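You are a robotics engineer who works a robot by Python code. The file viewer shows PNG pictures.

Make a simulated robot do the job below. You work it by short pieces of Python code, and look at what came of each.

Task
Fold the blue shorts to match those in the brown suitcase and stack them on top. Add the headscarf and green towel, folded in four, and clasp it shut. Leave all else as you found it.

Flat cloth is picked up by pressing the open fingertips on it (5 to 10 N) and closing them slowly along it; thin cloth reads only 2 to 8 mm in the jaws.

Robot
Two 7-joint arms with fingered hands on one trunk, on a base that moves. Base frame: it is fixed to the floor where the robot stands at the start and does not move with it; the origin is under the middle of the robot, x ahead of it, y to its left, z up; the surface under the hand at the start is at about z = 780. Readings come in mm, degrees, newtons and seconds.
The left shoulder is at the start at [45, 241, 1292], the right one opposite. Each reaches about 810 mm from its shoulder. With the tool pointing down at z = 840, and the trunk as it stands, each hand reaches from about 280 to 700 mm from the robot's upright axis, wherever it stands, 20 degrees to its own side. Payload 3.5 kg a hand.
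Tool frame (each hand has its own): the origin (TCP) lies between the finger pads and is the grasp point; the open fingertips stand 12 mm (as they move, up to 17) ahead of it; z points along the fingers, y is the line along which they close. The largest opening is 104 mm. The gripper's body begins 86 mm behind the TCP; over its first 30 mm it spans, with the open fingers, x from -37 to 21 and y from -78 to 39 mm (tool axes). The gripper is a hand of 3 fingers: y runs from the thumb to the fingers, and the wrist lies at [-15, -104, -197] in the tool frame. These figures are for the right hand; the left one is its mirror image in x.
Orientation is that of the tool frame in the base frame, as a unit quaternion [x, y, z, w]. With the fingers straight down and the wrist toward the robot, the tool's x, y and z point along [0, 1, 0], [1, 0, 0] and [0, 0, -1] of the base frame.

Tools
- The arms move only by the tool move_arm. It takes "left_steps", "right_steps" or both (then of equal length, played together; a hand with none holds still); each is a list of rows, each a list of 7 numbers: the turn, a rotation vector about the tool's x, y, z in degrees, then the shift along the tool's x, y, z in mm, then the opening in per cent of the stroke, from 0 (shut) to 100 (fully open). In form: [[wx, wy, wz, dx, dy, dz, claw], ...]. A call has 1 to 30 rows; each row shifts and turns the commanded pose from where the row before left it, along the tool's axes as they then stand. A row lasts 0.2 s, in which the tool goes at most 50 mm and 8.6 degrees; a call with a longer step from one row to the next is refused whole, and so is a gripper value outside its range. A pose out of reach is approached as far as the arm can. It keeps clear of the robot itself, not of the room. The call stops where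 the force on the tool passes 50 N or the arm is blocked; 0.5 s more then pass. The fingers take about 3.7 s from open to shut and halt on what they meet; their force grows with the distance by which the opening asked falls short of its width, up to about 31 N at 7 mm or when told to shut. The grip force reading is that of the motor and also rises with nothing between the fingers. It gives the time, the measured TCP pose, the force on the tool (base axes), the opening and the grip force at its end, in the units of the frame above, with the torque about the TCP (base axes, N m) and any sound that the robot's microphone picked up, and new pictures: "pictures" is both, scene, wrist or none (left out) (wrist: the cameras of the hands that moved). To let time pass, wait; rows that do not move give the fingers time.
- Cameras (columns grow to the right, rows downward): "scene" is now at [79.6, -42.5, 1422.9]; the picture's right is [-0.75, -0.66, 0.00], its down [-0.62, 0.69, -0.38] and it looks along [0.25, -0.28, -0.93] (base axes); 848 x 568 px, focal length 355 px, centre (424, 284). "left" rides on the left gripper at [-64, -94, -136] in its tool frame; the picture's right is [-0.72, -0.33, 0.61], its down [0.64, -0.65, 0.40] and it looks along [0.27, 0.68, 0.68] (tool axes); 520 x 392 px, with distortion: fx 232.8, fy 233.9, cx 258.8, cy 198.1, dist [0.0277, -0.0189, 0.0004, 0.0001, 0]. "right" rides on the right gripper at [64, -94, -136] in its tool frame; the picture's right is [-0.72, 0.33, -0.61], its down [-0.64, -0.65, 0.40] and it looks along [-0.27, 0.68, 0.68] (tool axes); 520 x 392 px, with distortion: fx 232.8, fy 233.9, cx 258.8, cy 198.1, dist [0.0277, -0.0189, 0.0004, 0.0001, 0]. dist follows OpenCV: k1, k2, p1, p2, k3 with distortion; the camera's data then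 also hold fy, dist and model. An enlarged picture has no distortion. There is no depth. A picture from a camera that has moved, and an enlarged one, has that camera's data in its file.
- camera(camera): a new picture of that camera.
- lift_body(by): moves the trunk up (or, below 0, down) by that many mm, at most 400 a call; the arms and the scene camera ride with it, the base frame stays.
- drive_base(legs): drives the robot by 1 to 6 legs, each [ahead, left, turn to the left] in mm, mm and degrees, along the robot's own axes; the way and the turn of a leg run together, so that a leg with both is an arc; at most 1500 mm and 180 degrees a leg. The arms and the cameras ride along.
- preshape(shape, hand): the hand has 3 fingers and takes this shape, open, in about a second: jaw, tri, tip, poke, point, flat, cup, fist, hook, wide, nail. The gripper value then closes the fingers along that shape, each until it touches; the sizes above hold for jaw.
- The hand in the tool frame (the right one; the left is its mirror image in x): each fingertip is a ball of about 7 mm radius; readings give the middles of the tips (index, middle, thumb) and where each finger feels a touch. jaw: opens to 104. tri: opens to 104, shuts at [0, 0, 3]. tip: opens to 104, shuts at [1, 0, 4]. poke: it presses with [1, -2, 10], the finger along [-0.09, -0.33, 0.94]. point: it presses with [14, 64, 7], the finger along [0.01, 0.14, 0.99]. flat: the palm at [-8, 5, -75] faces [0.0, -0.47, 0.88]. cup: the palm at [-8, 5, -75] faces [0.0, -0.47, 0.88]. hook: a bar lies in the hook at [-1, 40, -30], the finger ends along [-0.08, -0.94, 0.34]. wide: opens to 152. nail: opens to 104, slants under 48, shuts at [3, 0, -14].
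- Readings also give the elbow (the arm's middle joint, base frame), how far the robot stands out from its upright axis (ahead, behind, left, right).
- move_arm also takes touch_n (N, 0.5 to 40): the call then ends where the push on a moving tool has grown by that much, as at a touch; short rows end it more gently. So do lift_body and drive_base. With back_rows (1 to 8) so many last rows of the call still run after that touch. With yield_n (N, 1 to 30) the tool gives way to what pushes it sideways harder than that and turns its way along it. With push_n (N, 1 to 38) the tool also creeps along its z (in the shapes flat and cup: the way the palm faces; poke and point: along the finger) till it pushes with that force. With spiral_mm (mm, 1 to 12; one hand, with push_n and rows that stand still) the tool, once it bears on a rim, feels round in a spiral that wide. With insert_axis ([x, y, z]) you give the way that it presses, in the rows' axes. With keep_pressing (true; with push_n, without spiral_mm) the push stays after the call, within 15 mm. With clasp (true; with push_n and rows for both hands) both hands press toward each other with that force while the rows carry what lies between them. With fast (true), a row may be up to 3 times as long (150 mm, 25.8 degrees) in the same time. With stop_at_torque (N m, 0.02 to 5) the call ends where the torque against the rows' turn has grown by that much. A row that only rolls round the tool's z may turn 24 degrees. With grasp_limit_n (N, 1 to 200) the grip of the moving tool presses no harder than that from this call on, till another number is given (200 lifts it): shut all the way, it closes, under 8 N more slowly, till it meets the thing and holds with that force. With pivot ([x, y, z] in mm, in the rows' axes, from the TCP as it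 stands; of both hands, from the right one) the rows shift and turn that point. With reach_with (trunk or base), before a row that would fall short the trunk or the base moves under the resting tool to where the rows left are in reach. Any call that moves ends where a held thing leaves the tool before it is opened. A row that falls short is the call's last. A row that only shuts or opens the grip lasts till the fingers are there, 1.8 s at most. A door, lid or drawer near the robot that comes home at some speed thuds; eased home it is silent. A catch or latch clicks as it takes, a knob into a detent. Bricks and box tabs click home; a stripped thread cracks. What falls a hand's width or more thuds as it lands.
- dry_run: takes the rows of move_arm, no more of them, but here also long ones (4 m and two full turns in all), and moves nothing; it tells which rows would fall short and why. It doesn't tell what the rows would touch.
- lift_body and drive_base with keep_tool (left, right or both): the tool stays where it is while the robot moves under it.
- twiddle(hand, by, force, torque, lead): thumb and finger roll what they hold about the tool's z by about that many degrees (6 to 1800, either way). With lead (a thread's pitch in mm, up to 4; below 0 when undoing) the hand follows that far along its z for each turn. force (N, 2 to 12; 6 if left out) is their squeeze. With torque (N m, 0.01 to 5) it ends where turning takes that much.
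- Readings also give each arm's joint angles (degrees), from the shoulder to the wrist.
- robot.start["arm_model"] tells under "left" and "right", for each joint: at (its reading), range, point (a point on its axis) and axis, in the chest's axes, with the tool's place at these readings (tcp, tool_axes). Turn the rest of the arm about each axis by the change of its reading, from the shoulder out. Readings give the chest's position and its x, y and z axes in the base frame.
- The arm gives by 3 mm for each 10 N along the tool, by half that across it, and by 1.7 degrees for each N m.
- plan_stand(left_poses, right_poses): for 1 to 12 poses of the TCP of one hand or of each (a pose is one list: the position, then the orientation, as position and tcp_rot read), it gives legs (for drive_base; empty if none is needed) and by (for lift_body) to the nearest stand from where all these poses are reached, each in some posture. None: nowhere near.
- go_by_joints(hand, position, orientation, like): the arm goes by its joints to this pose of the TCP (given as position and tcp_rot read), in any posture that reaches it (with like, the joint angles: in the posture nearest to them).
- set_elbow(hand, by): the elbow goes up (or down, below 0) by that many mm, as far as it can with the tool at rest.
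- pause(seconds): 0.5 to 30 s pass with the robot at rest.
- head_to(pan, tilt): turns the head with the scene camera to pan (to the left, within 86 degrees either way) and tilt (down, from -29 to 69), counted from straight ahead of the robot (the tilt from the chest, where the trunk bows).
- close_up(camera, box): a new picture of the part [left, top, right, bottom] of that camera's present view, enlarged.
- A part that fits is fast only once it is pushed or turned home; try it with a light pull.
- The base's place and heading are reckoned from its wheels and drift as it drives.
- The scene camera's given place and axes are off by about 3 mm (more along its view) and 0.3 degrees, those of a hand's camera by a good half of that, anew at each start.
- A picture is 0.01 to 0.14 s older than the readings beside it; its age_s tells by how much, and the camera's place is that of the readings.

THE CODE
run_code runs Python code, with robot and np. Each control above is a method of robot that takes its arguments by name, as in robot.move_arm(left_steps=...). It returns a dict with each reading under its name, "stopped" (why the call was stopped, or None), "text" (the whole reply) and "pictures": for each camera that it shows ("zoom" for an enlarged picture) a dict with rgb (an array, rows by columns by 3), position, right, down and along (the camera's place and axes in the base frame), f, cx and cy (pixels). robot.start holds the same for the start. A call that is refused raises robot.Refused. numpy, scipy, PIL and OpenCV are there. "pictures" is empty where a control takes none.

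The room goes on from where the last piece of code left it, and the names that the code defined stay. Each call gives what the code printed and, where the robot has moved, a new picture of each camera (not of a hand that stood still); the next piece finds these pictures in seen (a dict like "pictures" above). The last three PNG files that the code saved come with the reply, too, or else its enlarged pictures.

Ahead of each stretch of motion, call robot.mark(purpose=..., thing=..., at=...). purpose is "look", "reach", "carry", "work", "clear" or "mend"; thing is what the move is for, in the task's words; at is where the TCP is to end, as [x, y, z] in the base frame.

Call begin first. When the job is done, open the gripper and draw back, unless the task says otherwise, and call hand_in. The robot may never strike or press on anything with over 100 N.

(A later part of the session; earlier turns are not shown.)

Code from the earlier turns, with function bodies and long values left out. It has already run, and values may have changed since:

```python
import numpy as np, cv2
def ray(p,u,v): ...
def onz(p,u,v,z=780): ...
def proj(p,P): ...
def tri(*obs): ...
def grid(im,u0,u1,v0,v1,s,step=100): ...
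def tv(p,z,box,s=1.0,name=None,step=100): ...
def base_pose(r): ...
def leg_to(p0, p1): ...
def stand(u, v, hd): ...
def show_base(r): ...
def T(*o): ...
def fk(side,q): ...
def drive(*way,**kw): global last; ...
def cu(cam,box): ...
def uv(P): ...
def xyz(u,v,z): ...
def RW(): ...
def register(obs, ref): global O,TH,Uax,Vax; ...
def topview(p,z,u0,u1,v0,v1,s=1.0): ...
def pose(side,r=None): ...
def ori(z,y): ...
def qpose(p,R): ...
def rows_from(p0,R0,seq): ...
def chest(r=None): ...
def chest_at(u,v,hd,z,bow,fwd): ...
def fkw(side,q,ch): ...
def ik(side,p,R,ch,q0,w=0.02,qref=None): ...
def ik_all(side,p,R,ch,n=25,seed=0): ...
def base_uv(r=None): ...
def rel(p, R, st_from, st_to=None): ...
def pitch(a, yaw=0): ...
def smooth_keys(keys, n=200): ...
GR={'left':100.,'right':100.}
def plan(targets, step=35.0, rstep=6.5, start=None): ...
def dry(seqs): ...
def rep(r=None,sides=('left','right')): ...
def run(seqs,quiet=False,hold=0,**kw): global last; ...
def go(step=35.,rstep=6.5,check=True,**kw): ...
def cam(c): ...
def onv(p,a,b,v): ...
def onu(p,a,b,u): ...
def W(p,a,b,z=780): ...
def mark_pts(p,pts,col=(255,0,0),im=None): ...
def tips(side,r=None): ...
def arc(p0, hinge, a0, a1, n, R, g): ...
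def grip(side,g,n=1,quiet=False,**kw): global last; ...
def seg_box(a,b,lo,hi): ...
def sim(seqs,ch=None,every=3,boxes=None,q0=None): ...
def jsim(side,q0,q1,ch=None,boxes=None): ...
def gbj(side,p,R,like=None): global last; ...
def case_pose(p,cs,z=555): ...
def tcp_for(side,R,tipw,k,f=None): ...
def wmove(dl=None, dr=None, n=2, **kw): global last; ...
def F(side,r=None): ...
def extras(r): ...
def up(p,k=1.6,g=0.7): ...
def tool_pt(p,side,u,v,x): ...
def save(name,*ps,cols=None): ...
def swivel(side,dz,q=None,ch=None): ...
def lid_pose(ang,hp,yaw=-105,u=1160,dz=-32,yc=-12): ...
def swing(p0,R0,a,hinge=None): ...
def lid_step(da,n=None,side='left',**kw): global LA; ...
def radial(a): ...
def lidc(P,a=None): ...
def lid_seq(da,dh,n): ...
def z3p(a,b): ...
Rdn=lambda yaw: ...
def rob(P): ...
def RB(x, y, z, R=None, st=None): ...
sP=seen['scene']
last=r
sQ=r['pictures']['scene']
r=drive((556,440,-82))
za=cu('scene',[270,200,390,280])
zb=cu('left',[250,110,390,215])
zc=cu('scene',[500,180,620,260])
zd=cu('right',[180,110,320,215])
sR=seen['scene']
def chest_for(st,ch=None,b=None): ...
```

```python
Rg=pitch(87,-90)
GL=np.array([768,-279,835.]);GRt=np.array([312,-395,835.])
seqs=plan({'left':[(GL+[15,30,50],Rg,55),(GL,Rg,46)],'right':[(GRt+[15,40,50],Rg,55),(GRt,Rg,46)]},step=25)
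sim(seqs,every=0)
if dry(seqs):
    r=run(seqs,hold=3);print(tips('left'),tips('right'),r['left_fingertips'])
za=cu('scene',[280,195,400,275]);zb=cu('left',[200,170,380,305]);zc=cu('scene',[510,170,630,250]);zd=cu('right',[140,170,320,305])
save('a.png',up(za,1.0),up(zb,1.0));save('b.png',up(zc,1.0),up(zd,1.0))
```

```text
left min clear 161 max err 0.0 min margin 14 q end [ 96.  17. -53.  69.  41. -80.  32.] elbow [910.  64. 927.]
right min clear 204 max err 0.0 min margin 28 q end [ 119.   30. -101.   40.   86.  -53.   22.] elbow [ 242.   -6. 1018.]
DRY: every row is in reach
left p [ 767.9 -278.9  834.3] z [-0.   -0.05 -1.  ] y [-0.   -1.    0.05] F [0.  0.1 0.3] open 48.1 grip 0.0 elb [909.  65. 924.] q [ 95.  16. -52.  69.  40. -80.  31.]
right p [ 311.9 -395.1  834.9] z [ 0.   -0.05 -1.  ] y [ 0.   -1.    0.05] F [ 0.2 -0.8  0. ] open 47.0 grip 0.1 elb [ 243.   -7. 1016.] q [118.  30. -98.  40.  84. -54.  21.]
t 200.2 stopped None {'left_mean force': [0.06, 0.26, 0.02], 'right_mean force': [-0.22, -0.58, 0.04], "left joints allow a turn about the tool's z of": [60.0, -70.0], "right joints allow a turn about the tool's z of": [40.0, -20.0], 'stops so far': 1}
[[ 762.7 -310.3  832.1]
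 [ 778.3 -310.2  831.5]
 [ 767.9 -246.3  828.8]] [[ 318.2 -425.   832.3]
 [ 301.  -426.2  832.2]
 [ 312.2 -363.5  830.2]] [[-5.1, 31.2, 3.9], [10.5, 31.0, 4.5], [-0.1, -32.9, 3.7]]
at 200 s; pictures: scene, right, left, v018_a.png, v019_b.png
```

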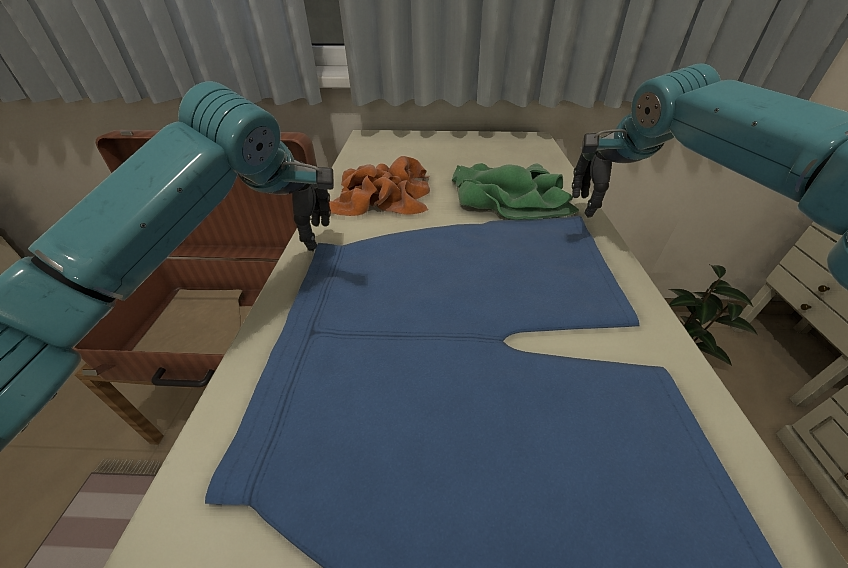

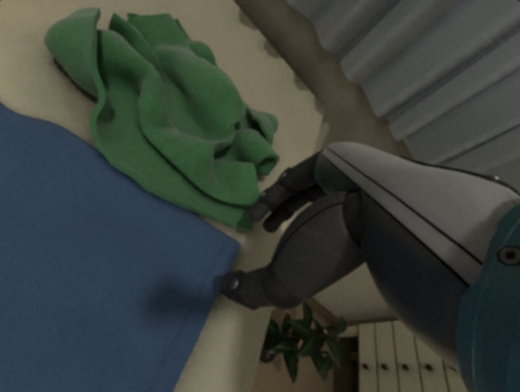

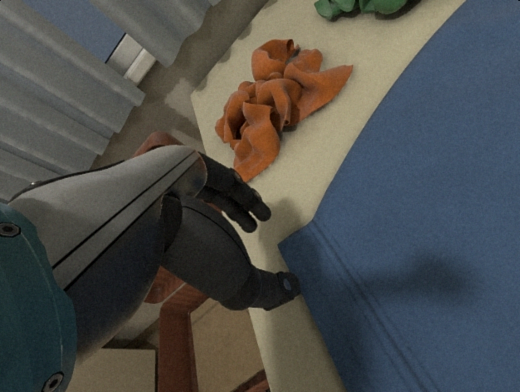

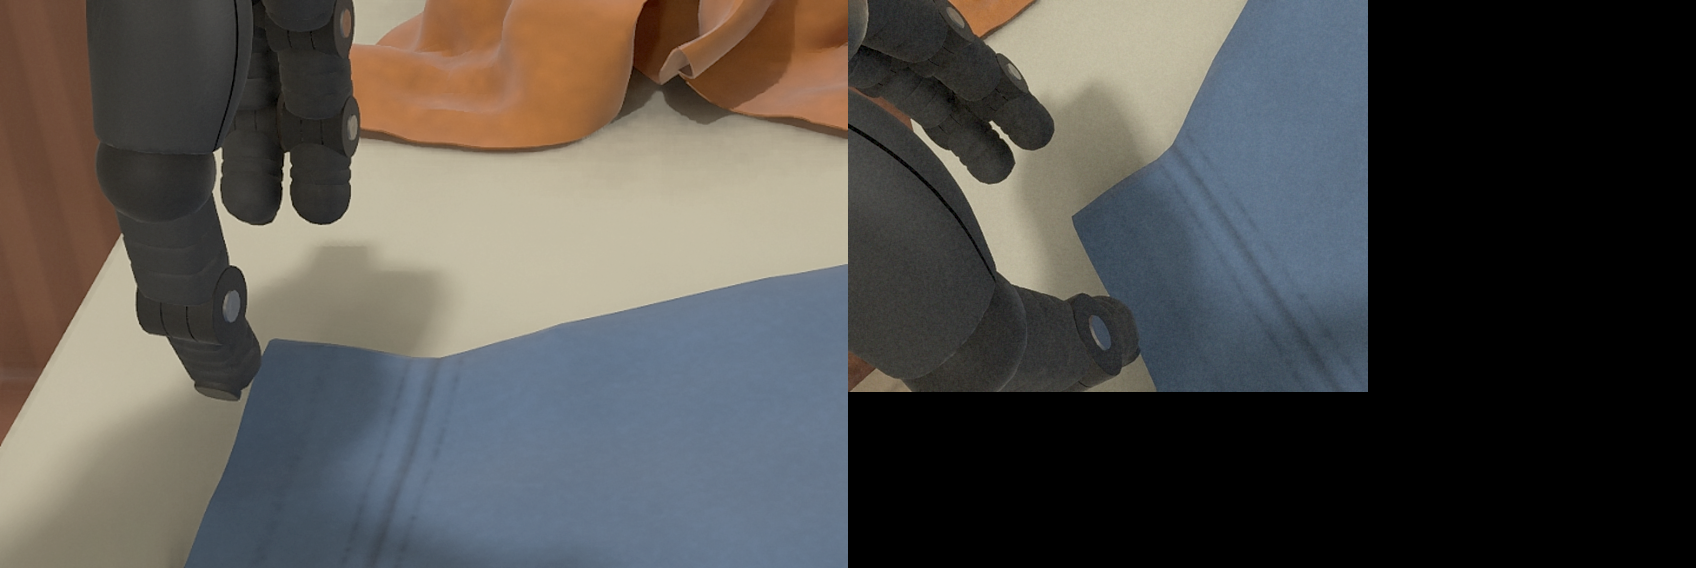

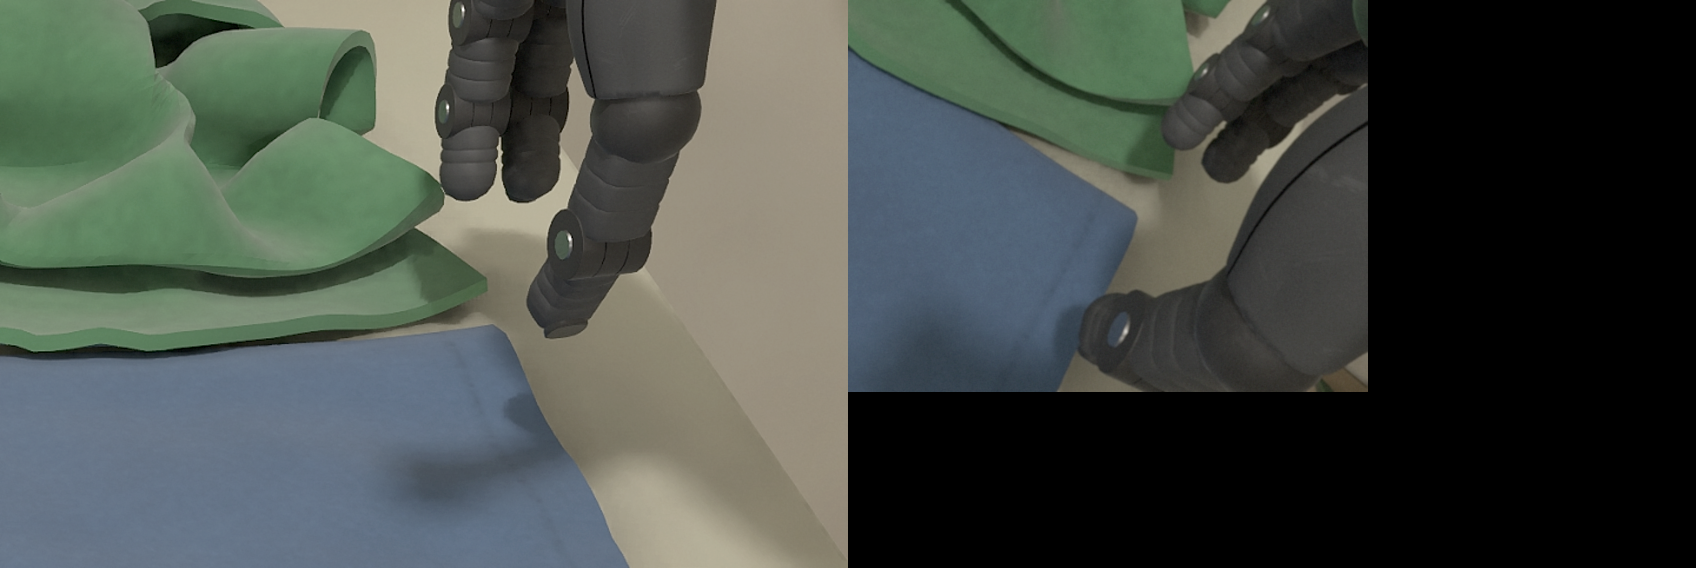

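```python
print('tip proj',proj(zc,[xyz(*t) for t in tips('right')])[0],proj(za,[xyz(*t) for t in tips('left')])[0])
print('tip proj hand',proj(zd,[xyz(*t) for t in tips('right')])[0]+[848,0],proj(zb,[xyz(*t) for t in tips('left')])[0]+[848,0])
print('waist',T((za,271,339),(zb,1072-848,217)),'neck',T((za,435,358),(zb,1170-848,149)))
print('hem',T((zc,500,328),(zd,1137-848,215)),'towel',T((zc,487,281),(zd,1173-848,174)))
for z_ in(785,790,795,800): print(z_,W(zb,1072-848,217,z_),W(zd,1137-848,215,z_),W(zd,1173-848,174,z_),W(zd,1095-848,163,z_))
```

```text
tip proj [[455.1 195.7]
 [518.8 195.1]
 [545.8 319.7]] [[327.5 210.8]
 [263.1 211.9]
 [234.8 376.5]]
tip proj hand [[1174.   124.3]
 [1217.   158. ]
 [1102.1  325.7]] [[1026.9  127.2]
 [ 990.3  161.2]
 [1105.2  337.8]]
waist (array([ 775.8, -296. ,  804.3]), [2.1, 2.1]) neck (array([ 738. , -295.9,  800.4]), [0.5, 0.5])
hem (array([ 300.1, -417.5,  797. ]), [1.6, 1.6]) towel (array([ 296.9, -438.5,  799.7]), [0.2, 0.2])
785 [ 781.9 -310.2  785. ] [ 296.6 -426.6  785. ] [ 290.3 -451.4  785. ] [ 318.9 -432.6  785. ]
790 [ 779.8 -306.6  790. ] [ 298.7 -423.   790. ] [ 292.6 -447.   790. ] [ 320.4 -428.8  790. ]
795 [ 777.6 -302.9  795. ] [ 300.9 -419.3  795. ] [ 294.9 -442.7  795. ] [ 322. -425.  795.]
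800 [ 775.4 -299.2  800. ] [ 303.  -415.7  800. ] [ 297.2 -438.3  800. ] [ 323.5 -421.2  800. ]
at 200 s; pictures: none, as the robot has not moved
```

```python
GL=np.array([757,-278,800.]);GRt=np.array([317,-383.5,799.])
r=go(left=[(GL+[0,0,12],Rg,46),(GL,Rg,46)],right=[(GRt+[0,0,12],Rg,46),(GRt,Rg,46)],step=10)
def still(sides,gs,**kw):
    global last
    r=robot.move_arm(**{s+'_steps':[[0,0,0,0,0,0,float(g)] for g in gs] for s in sides},**kw);last=r
    for s in sides: GR[s]=gs[-1]
    return r
r=still(('left','right'),[46]*7,push_n=7);rep(r);print(tips('left'),tips('right'))
```

```text
DRY: every row is in reach
left p [ 757.6 -278.   800.3] z [ 0.   -0.05 -1.  ] y [ 0.01 -1.    0.05] F [-0.1  0.3  0.5] open 48.1 grip 0.0 elb [905.  68. 905.] q [ 92.  16. -53.  70.  38. -78.  34.]
right p [ 317.1 -383.3  798.6] z [-0.   -0.06 -1.  ] y [-0.   -1.    0.06] F [ 0.4 -0.6 -0.5] open 47.0 grip 0.1 elb [ 222.   -0. 1008.] q [ 117.   34. -104.   50.   81.  -49.   31.]
t 201.5 stopped None {"left joints allow a turn about the tool's z of": [60.0, -70.0], "right joints allow a turn about the tool's z of": [50.0, -30.0], 'stops so far': 1}
left p [ 756.7 -277.9  795.7] z [-0.   -0.05 -1.  ] y [ 0.01 -1.    0.05] F [0.2 0.8 8. ] open 47.8 grip 0.1 elb [902.  68. 903.] q [ 91.  15. -53.  70.  37. -77.  34.]
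right p [ 317.7 -383.3  795.1] z [ 0.   -0.06 -1.  ] y [-0.   -1.    0.06] F [ 0.2 -0.1  7.7] open 46.7 grip 0.0 elb [ 225.   -1. 1005.] q [ 116.   33. -104.   49.   82.  -48.   30.]
t 203.4 stopped None {'left_mean force': [0.54, 0.43, 5.17], 'right_mean force': [0.1, -0.32, 5.37], "left joints allow a turn about the tool's z of": [60.0, -70.0], "right joints allow a turn about the tool's z of": [50.0, -30.0], 'stops so far': 1}
[[ 751.8 -309.3  793.4]
 [ 767.4 -309.   792.7]
 [ 756.4 -245.2  790.4]] [[ 323.8 -413.4  792.7]
 [ 306.5 -414.4  792.6]
 [ 318.3 -351.8  790.2]]
at 203 s; pictures: scene, right, left
```

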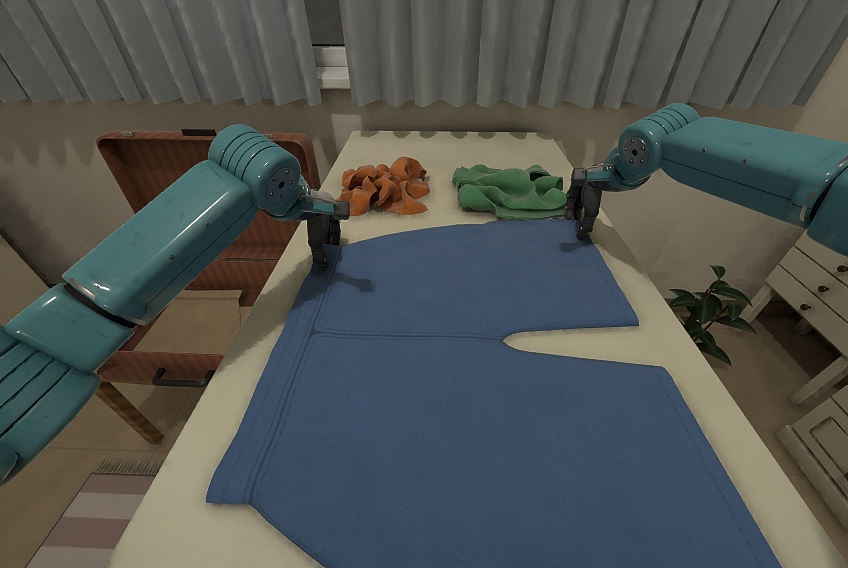

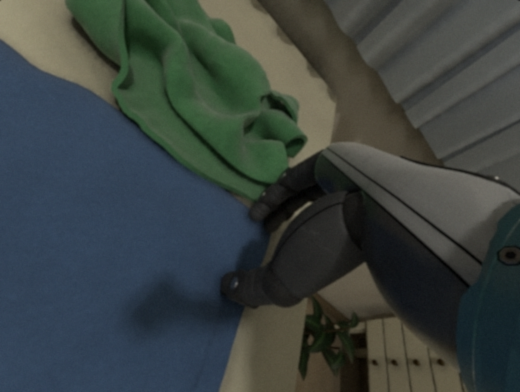

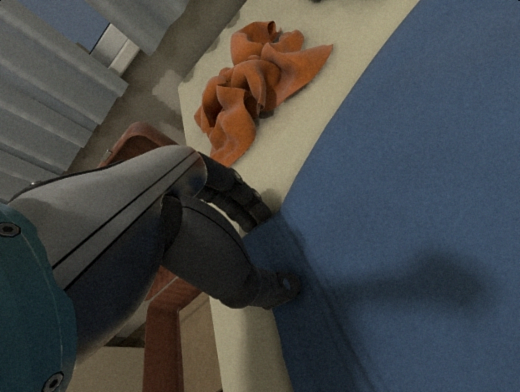

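```python
robot.mark(purpose="work",thing="blue shorts",at=list(xyz(317,-383,795)))
gs=list(np.linspace(46,0,12)[1:])+[0,0]
rl=[[2,0,0,0,0,0,46]]*2+[[0,0,0,0,0,0,46]]*2+[[0,0,0,0,0,0,float(g)] for g in gs]
rr=[[1.3,0,0,0,0,0,46]]*2+[[0,0,0,0,0,0,46]]*2+[[0,0,0,0,0,0,float(g)] for g in gs]
r=robot.move_arm(left_steps=rl,right_steps=rr,push_n=7,grasp_limit_n=200);last=r;GR.update(left=0,right=0);rep(r);print(tips('left'),tips('right'))
za=cu('scene',[290,215,380,275]);zb=cu('left',[210,190,340,288]);zc=cu('scene',[530,190,620,250]);zd=cu('right',[180,190,310,288])
save('a.png',up(za,1.0),up(zb,1.0));save('b.png',up(zc,1.0),up(zd,1.0))
```

```text
left p [ 757.2 -278.1  791.9] z [-0.    0.01 -1.  ] y [ 0.01 -1.   -0.01] F [ 0.5 -0.1  7.5] open 8.4 grip 31.1 elb [893.  62. 910.] q [ 93.  13. -53.  64.  39. -78.  31.]
right p [ 319.2 -384.5  792.8] z [ 0.01 -0.02 -1.  ] y [-0.   -1.    0.02] F [ 1.3 -0.4  6.5] open 3.8 grip 30.9 elb [ 237.   -5. 1001.] q [ 115.   31. -102.   44.   84.  -50.   26.]
t 210.5 stopped None {'left_mean force': [-0.92, 0.42, 6.47], 'left_touch': [[-7.0, 13.2, 11.4], None, None], 'right_mean force': [0.56, -0.65, 6.64], "left joints allow a turn about the tool's z of": [50.0, -60.0], "right joints allow a turn about the tool's z of": [40.0, -20.0], 'stops so far': 1}
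[[ 753.2 -290.6  789.2]
 [ 768.  -289.4  789. ]
 [ 756.7 -272.9  790.7]] [[ 324.1 -392.5  788.8]
 [ 308.3 -390.2  790.8]
 [ 320.1 -378.5  792.2]]
at 211 s; pictures: scene, right, left, v020_a.png, v021_b.png
```

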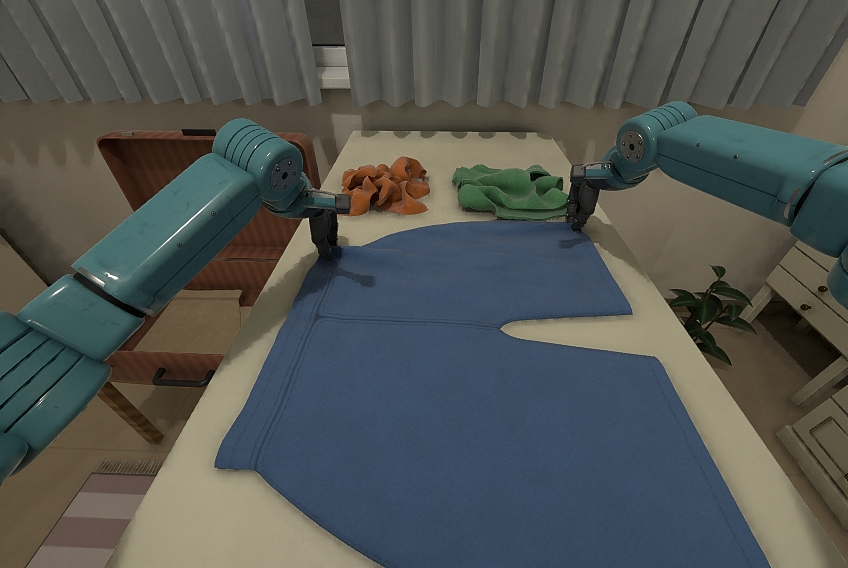

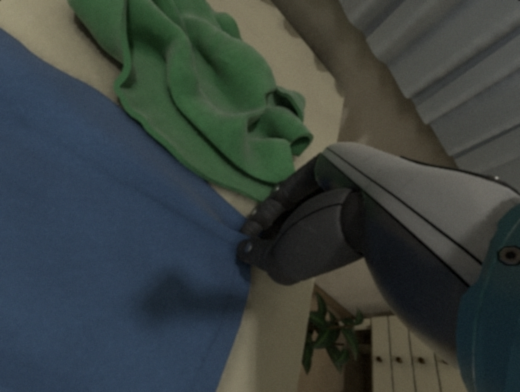

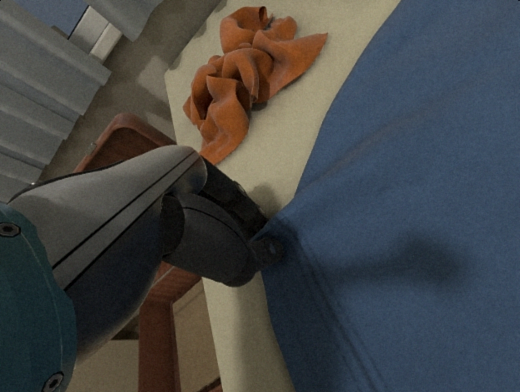

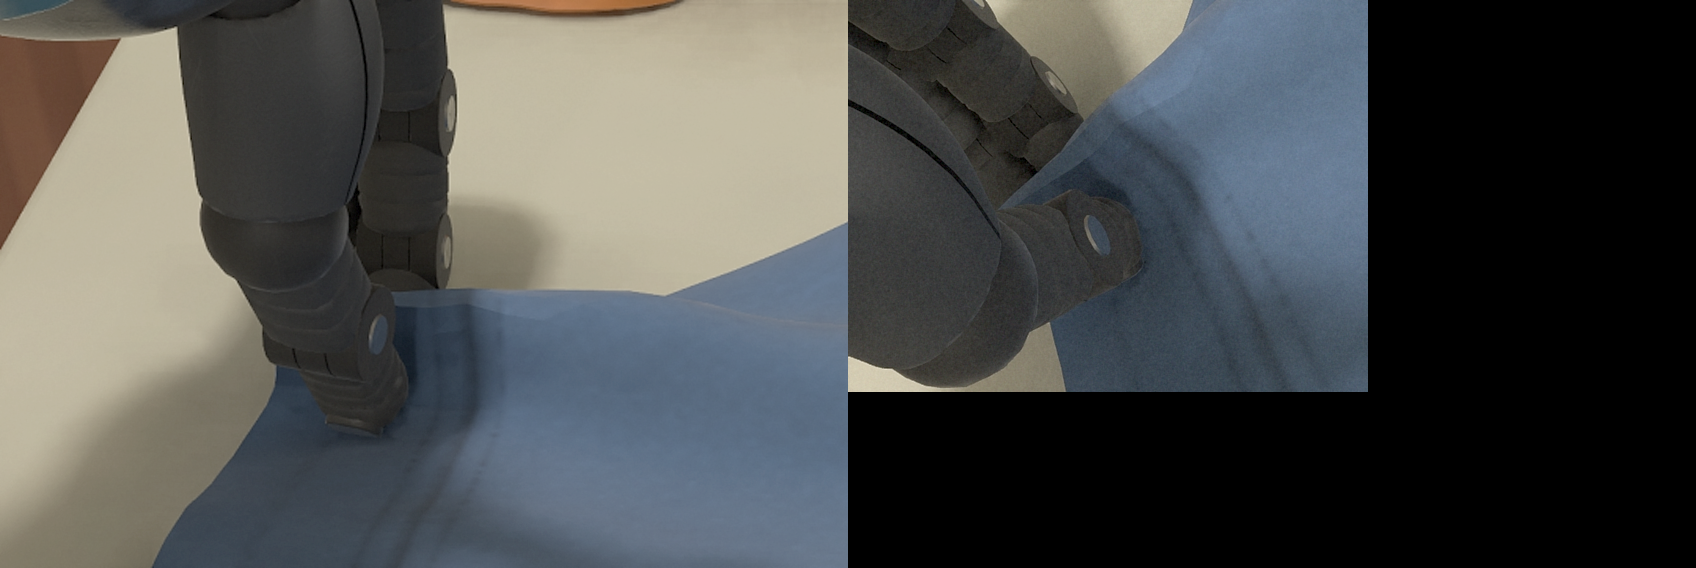

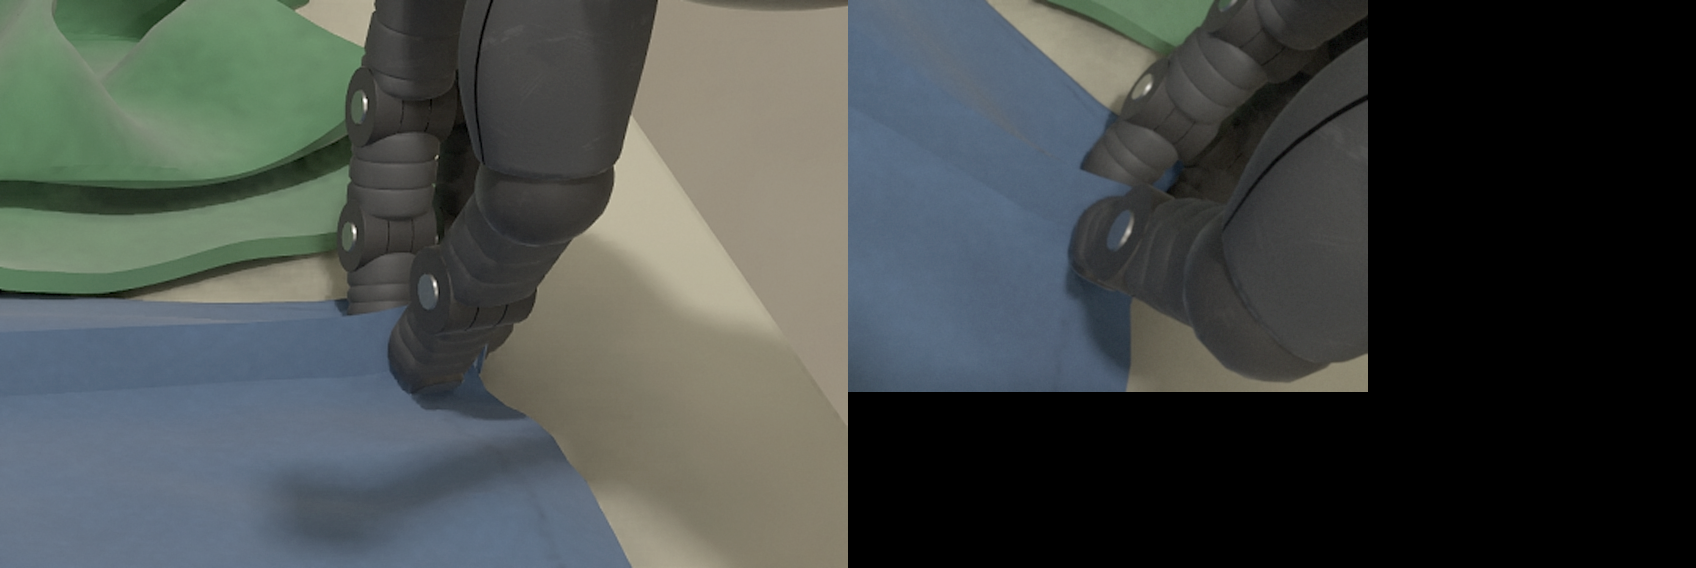

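```python
sR=seen['scene'];print([W(sR,*a,788).round(0) for a in[(216,467),(500,328),(632,314),(656,356),(318,317)]])
VC=-133
robot.mark(purpose="work",thing="blue shorts",at=list(xyz(317,120,800)))
pl_=pose('left')[0];pr_=pose('right')[0]
r=go(left=[(pl_+[0,2,20],pitch(88,-90),0),([757,VC-130,835],pitch(82,-90),0),([757,VC-112,860],pitch(75,-90),0)],
     right=[(pr_+[0,3,25],pitch(88,-90),0),([319,VC-220,870],pitch(82,-90),0),([319,VC-150,935],pitch(75,-90),0)],step=16)
```

```text
[array([786.,  65., 788.]), array([ 488., -128.,  788.]), array([ 298., -162.,  788.]), array([297., -89., 788.]), array([ 740., -138.,  788.])]
DRY: every row is in reach
left p [ 756.9 -245.6  854.2] z [ 0.   -0.26 -0.97] y [-0.   -0.97  0.26] F [-0.3  0.5 -0.3] open 5.5 grip 31.0 elb [943.  88. 893.] q [ 88.  24. -50.  93.  31. -82.  42.]
right p [ 318.7 -283.5  930.4] z [-0.   -0.25 -0.97] y [ 0.   -0.97  0.25] F [ 0.6 -0.6 -0.2] open 0.6 grip 31.0 elb [ 121.   76. 1060.] q [ 135.   56. -103.   96.   64.  -62.   55.]
t 213.4 stopped None {"left joints allow a turn about the tool's z of": [100.0, -100.0], "right joints allow a turn about the tool's z of": [120.0, -100.0], 'stops so far': 1}
at 214 s; pictures: scene, right, left
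```

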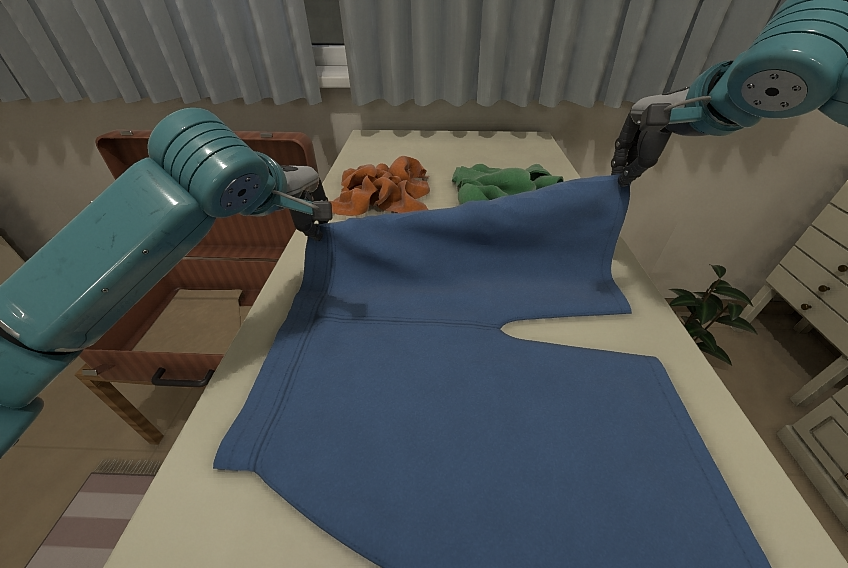

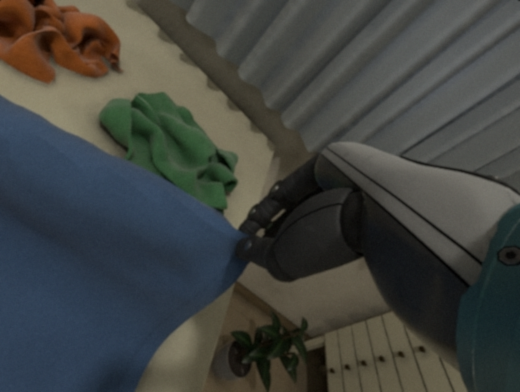

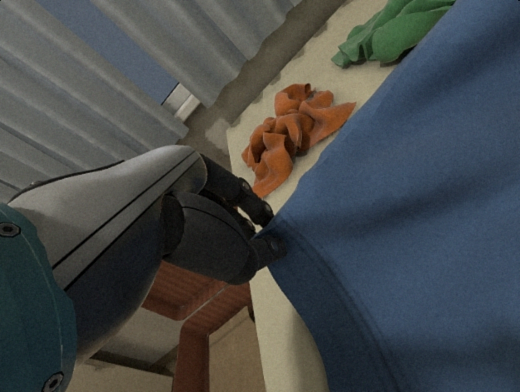

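```python
r=go(left=[([757,VC-85,885],pitch(70,-90),0),([757,VC-45,908],pitch(62,-90),0)],
     right=[([319,VC-100,990],pitch(70,-90),0),([319,VC-50,1022],pitch(62,-90),0)],step=20)
b=base_uv()
r=drive((b[0],b[1]+100,b[2]));rep(r)
```

```text
DRY: every row is in reach
left p [ 756.9 -178.4  908.4] z [ 0.   -0.46 -0.89] y [-0.   -0.89  0.46] F [ 0.1  1.2 -0.2] open 5.5 grip 31.1 elb [982. 115. 885.] q [ 85.  32. -48. 119.  24. -88.  51.]
right p [ 319.4 -183.5 1021.5] z [-0.01 -0.47 -0.88] y [ 0.   -0.88  0.47] F [ 0.6 -1.4 -1.7] open 0.6 grip 31.6 elb [  76.  139. 1062.] q [148.  69. -97. 124.  58. -75.  65.]
t 215.9 stopped None {"left joints allow a turn about the tool's z of": [220.0, -40.0], "right joints allow a turn about the tool's z of": [120.0, -210.0], 'stops so far': 1}
base uv [552.9 557. ] hd -82.6 stopped None
left p [756.3 -79.  908.8] z [ 0.   -0.47 -0.89] y [-0.   -0.89  0.47] F [0.3 1.2 0.2] open 5.5 grip 31.0 elb [981. 214. 885.] q [ 85.  32. -48. 120.  24. -88.  51.]
right p [ 319.3  -83.8 1021.9] z [-0.01 -0.47 -0.88] y [ 0.   -0.88  0.47] F [ 0.7  0.1 -0.1] open 0.6 grip 30.7 elb [  76.  238. 1063.] q [148.  69. -97. 124.  58. -75.  65.]
t 217.4 stopped None {'stops so far': 1}
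at 218 s; pictures: scene, right, left
```

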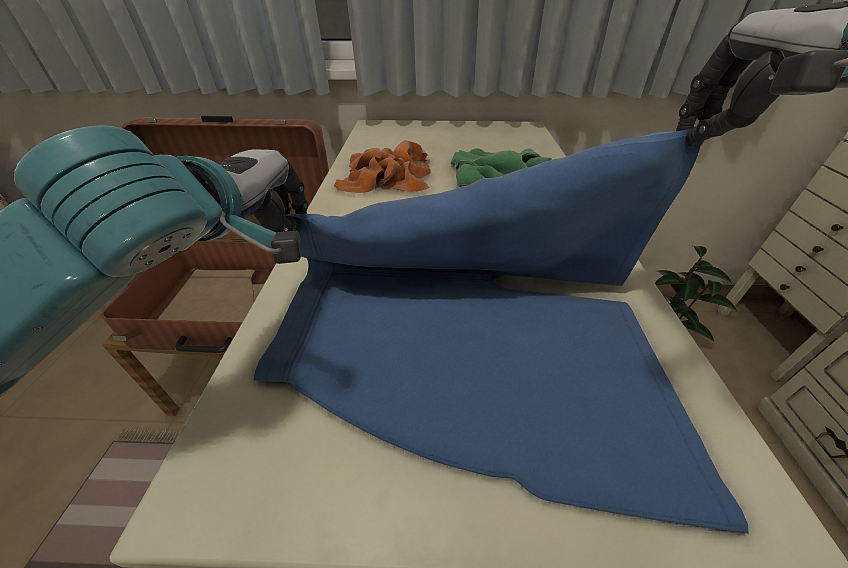

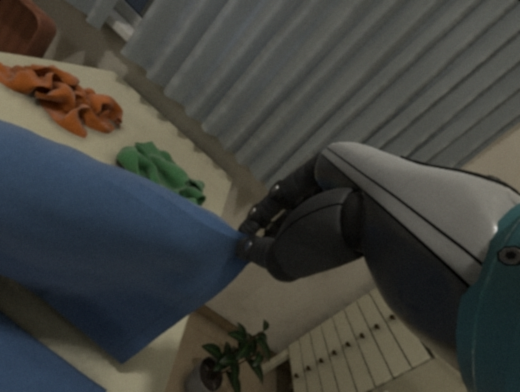

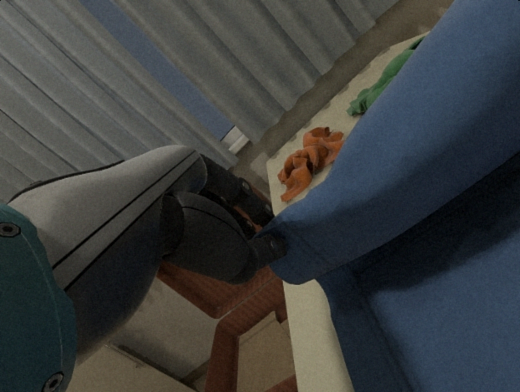

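```python
sR=seen['scene'];print([W(sR,*a,788).round(0) for a in[(254,379),(292,383),(748,531),(628,303),(524,478)]])
print('hanging corner',T((sR,624,285),(seen['right'],122,362)))
b=base_uv()
r=drive((b[0],b[1]+205,b[2]-3),keep_tool='both');rep(r)
```

```text
[array([788.,  64., 788.]), array([741.,  67., 788.]), array([304., 197., 788.]), array([296., -85., 788.]), array([488., 161., 788.])]
hanging corner (array([305.7, -99.8, 810.6]), [1.7, 1.7])
base uv [548.6 768.9] hd -85.9 stopped None
left p [756.2 -74.3 908.8] z [ 0.   -0.47 -0.89] y [-0.   -0.89  0.47] F [0.1 1.3 0.4] open 5.5 grip 31.4 elb [878. 350. 938.] q [ 98.  14. -50.  60.  26. -56.  32.]
right p [ 319.6  -80.4 1020.9] z [-0.01 -0.47 -0.88] y [ 0.   -0.88  0.47] F [ 0.2 -1.  -0.5] open 0.6 grip 30.7 elb [ 185.  348. 1080.] q [133.  36. -98.  64.  64. -49.  43.]
t 223.4 stopped None {'stops so far': 1}
at 224 s; pictures: scene, right, left
```

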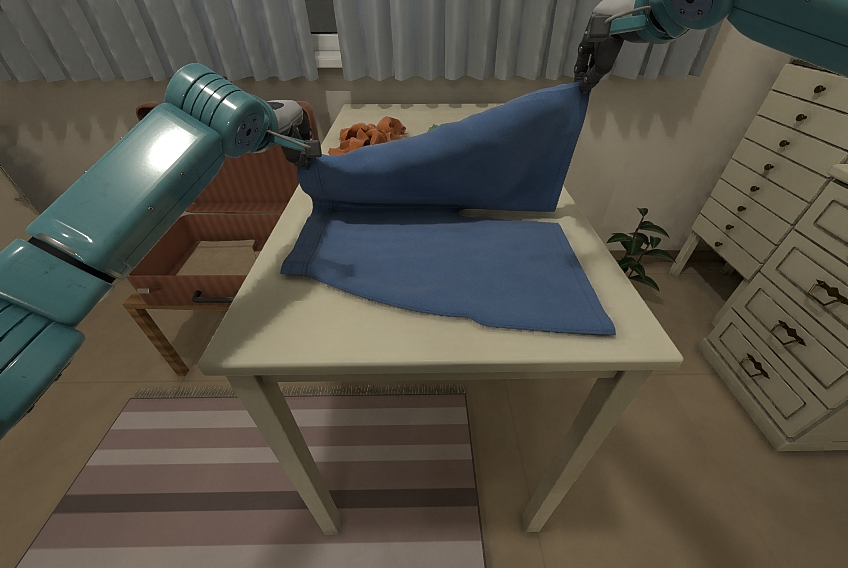

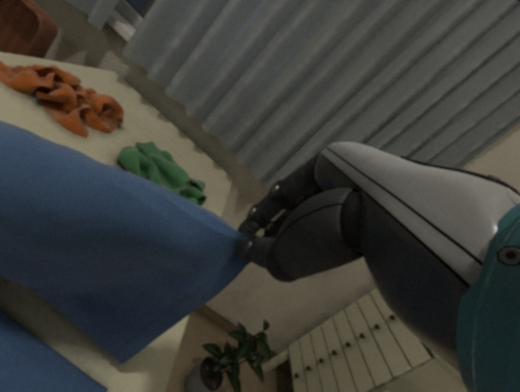

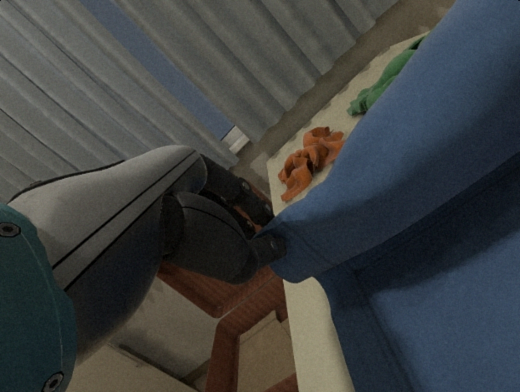

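```python
P60=pitch(60,-90);P55=pitch(55,-90)
seqs=plan({'left':[([758,-66,902],P60,0),([760,-42,884],P60,0),([761,-16,860],P55,0),([762,4,832],P55,0),([763,14,806],P55,0)],
 'right':[([320,-62,996],P60,0),([321,0,975],P60,0),([322,65,928],P55,0),([323,115,865],P55,0),([324,137,806],P55,0)]},step=18)
sim(seqs,every=0)
if dry(seqs):
    r=run(seqs)
    za=cu('scene',[240,180,660,360]);save('a.png',up(za,1.0))
```

```text
left min clear 111 max err 0.0 min margin 39 q end [ 72.  29. -49.  95.   5. -57.  51.] elbow [946. 423. 831.]
right min clear 123 max err 0.0 min margin 9 q end [ 111.   69. -108.  135.    1.  -69.   97.] elbow [ 62. 447. 977.]
DRY: every row is in reach
left p [762.2  14.4 806.6] z [-0.   -0.57 -0.82] y [-0.   -0.82  0.57] F [-0.4  1.8  1. ] open 5.2 grip 30.9 elb [947. 423. 833.] q [ 73.  29. -50.  95.   5. -57.  52.]
right p [324.1 136.5 806.5] z [-0.   -0.57 -0.82] y [-0.   -0.82  0.57] F [ 0.8 -1.8  0.3] open 0.6 grip 30.9 elb [ 62. 446. 978.] q [ 111.   69. -109.  134.    1.  -69.   98.]
t 228.3 stopped None {"left joints allow a turn about the tool's z of": [50.0, -140.0], "right joints allow a turn about the tool's z of": [80.0, -50.0], 'stops so far': 1}
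at 228 s; pictures: scene, right, left, v022_a.png
```

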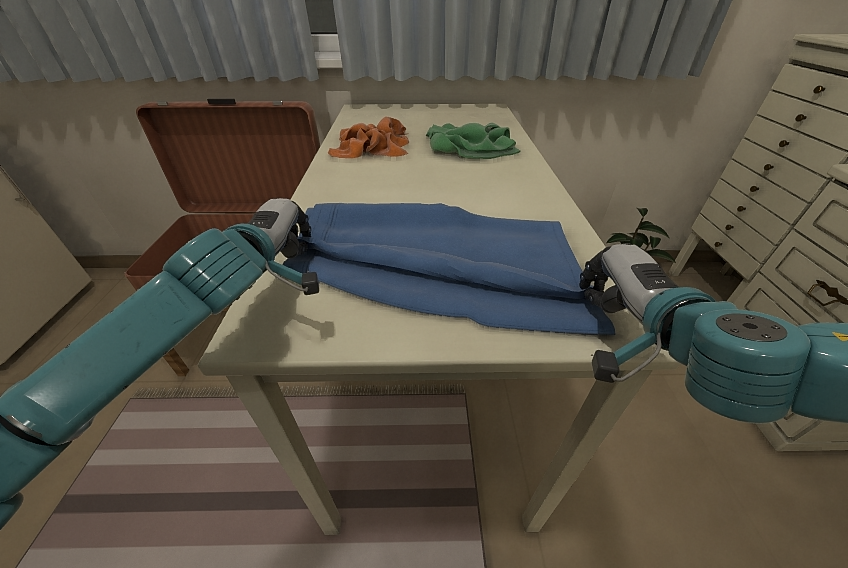

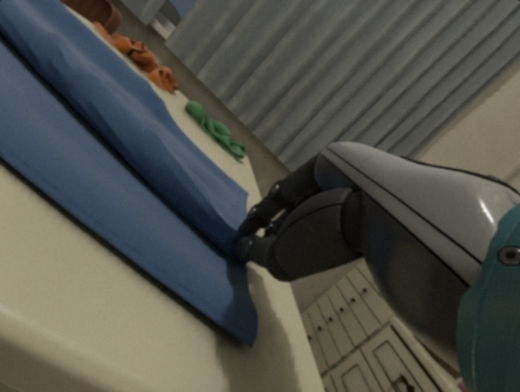

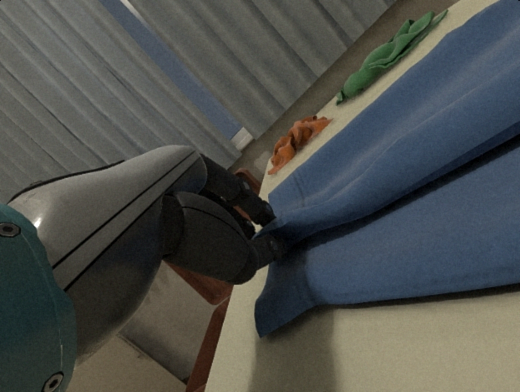

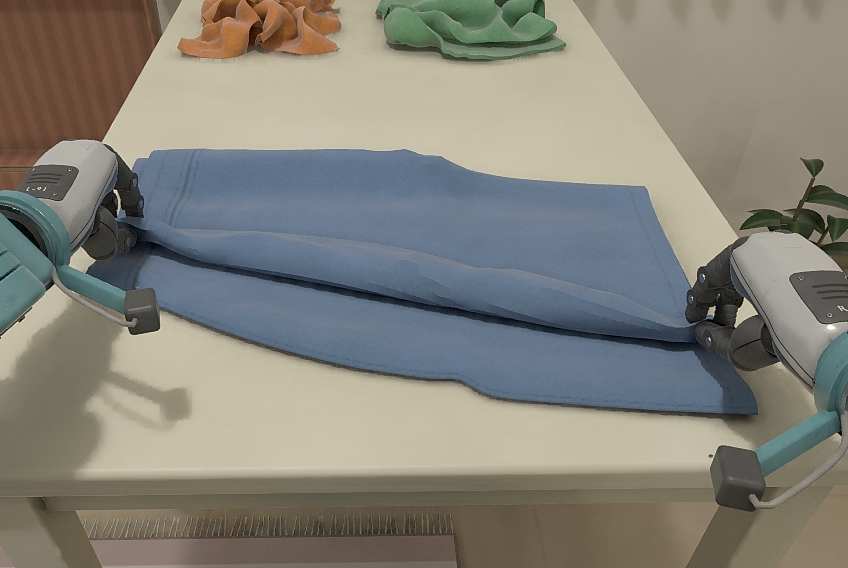

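```python
robot.mark(purpose="clear",thing="blue shorts",at=list(xyz(324,200,880)))
pl_=pose('left')[0];pr_=pose('right')[0]
seqs=plan({'left':[(pl_+[0,3,6],P55,18),(pl_+[0,8,14],P55,40)],'right':[(pr_+[0,3,6],P55,18),(pr_+[0,8,14],P55,40)]},step=2.2)
r=run(seqs,hold=2)
za=cu('scene',[240,180,660,360]);save('a.png',up(za,1.0))
```

```text
left p [762.5  22.  820. ] z [ 0.   -0.57 -0.82] y [ 0.   -0.82  0.57] F [0.9 1.2 0.4] open 38.9 grip 0.0 elb [950. 423. 835.] q [ 73.  30. -49.  98.   6. -60.  51.]
right p [324.  144.2 820.1] z [ 0.01 -0.57 -0.82] y [ 0.   -0.82  0.57] F [-0.3 -0.9  0.2] open 40.3 grip 0.0 elb [ 58. 455. 982.] q [ 112.   70. -107.  137.    4.  -69.   96.]
t 230.4 stopped None {'left_mean force': [1.34, 0.71, 0.3], 'right_mean force': [-0.52, -0.69, 0.13], "left joints allow a turn about the tool's z of": [140.0, -150.0], "right joints allow a turn about the tool's z of": [80.0, -50.0], 'stops so far': 1}
at 231 s; pictures: scene, right, left, v023_a.png
```

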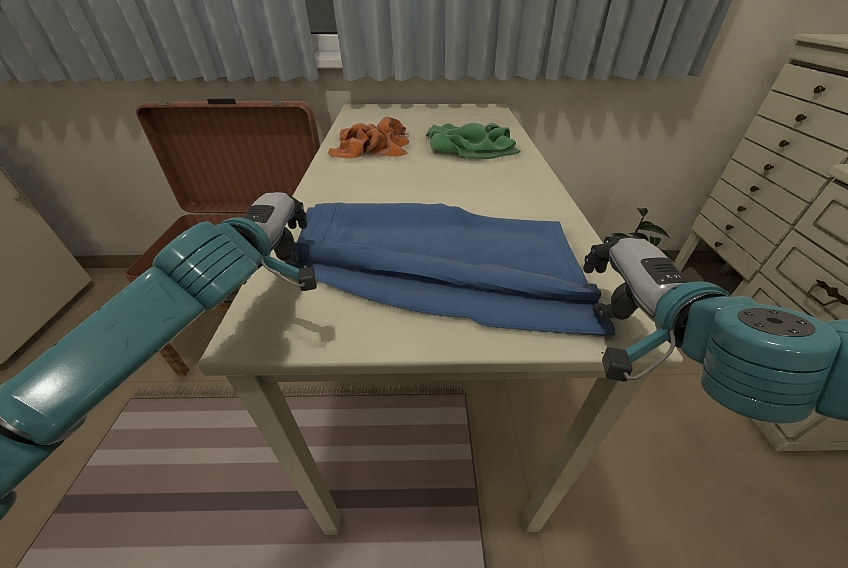

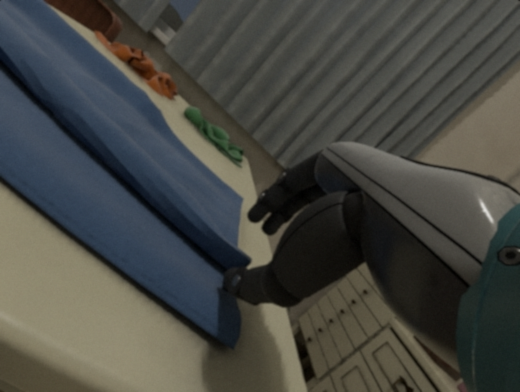

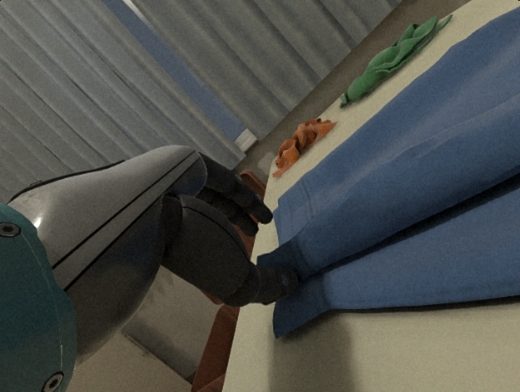

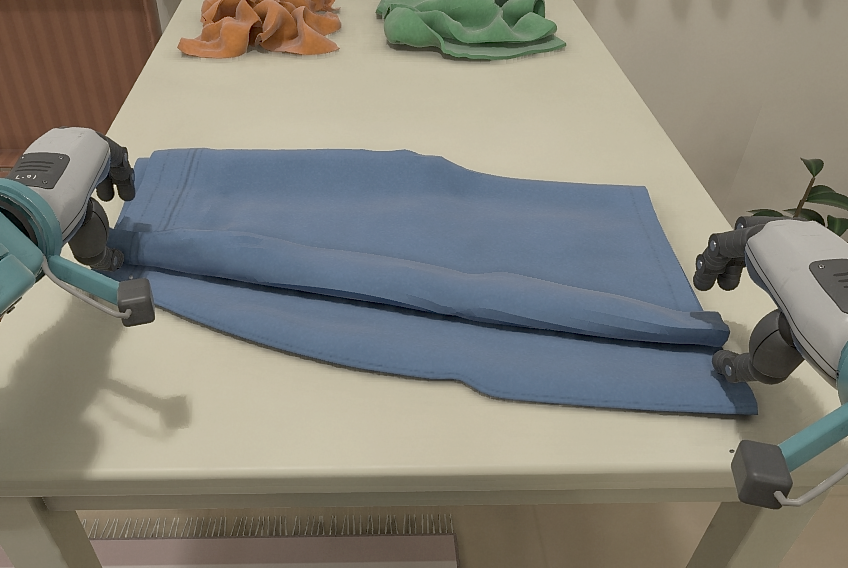

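```python
zl=cu('left',[230,130,520,348]);zr=cu('right',[0,110,290,330])
save('a.png',up(zl,1.5),up(zr,1.5))
save('b.png',up(tv(za,800,(250,850,-200,250),1.5,step=50),1.0))
```

```text
at 231 s; pictures: v024_a.png, v025_b.png
```

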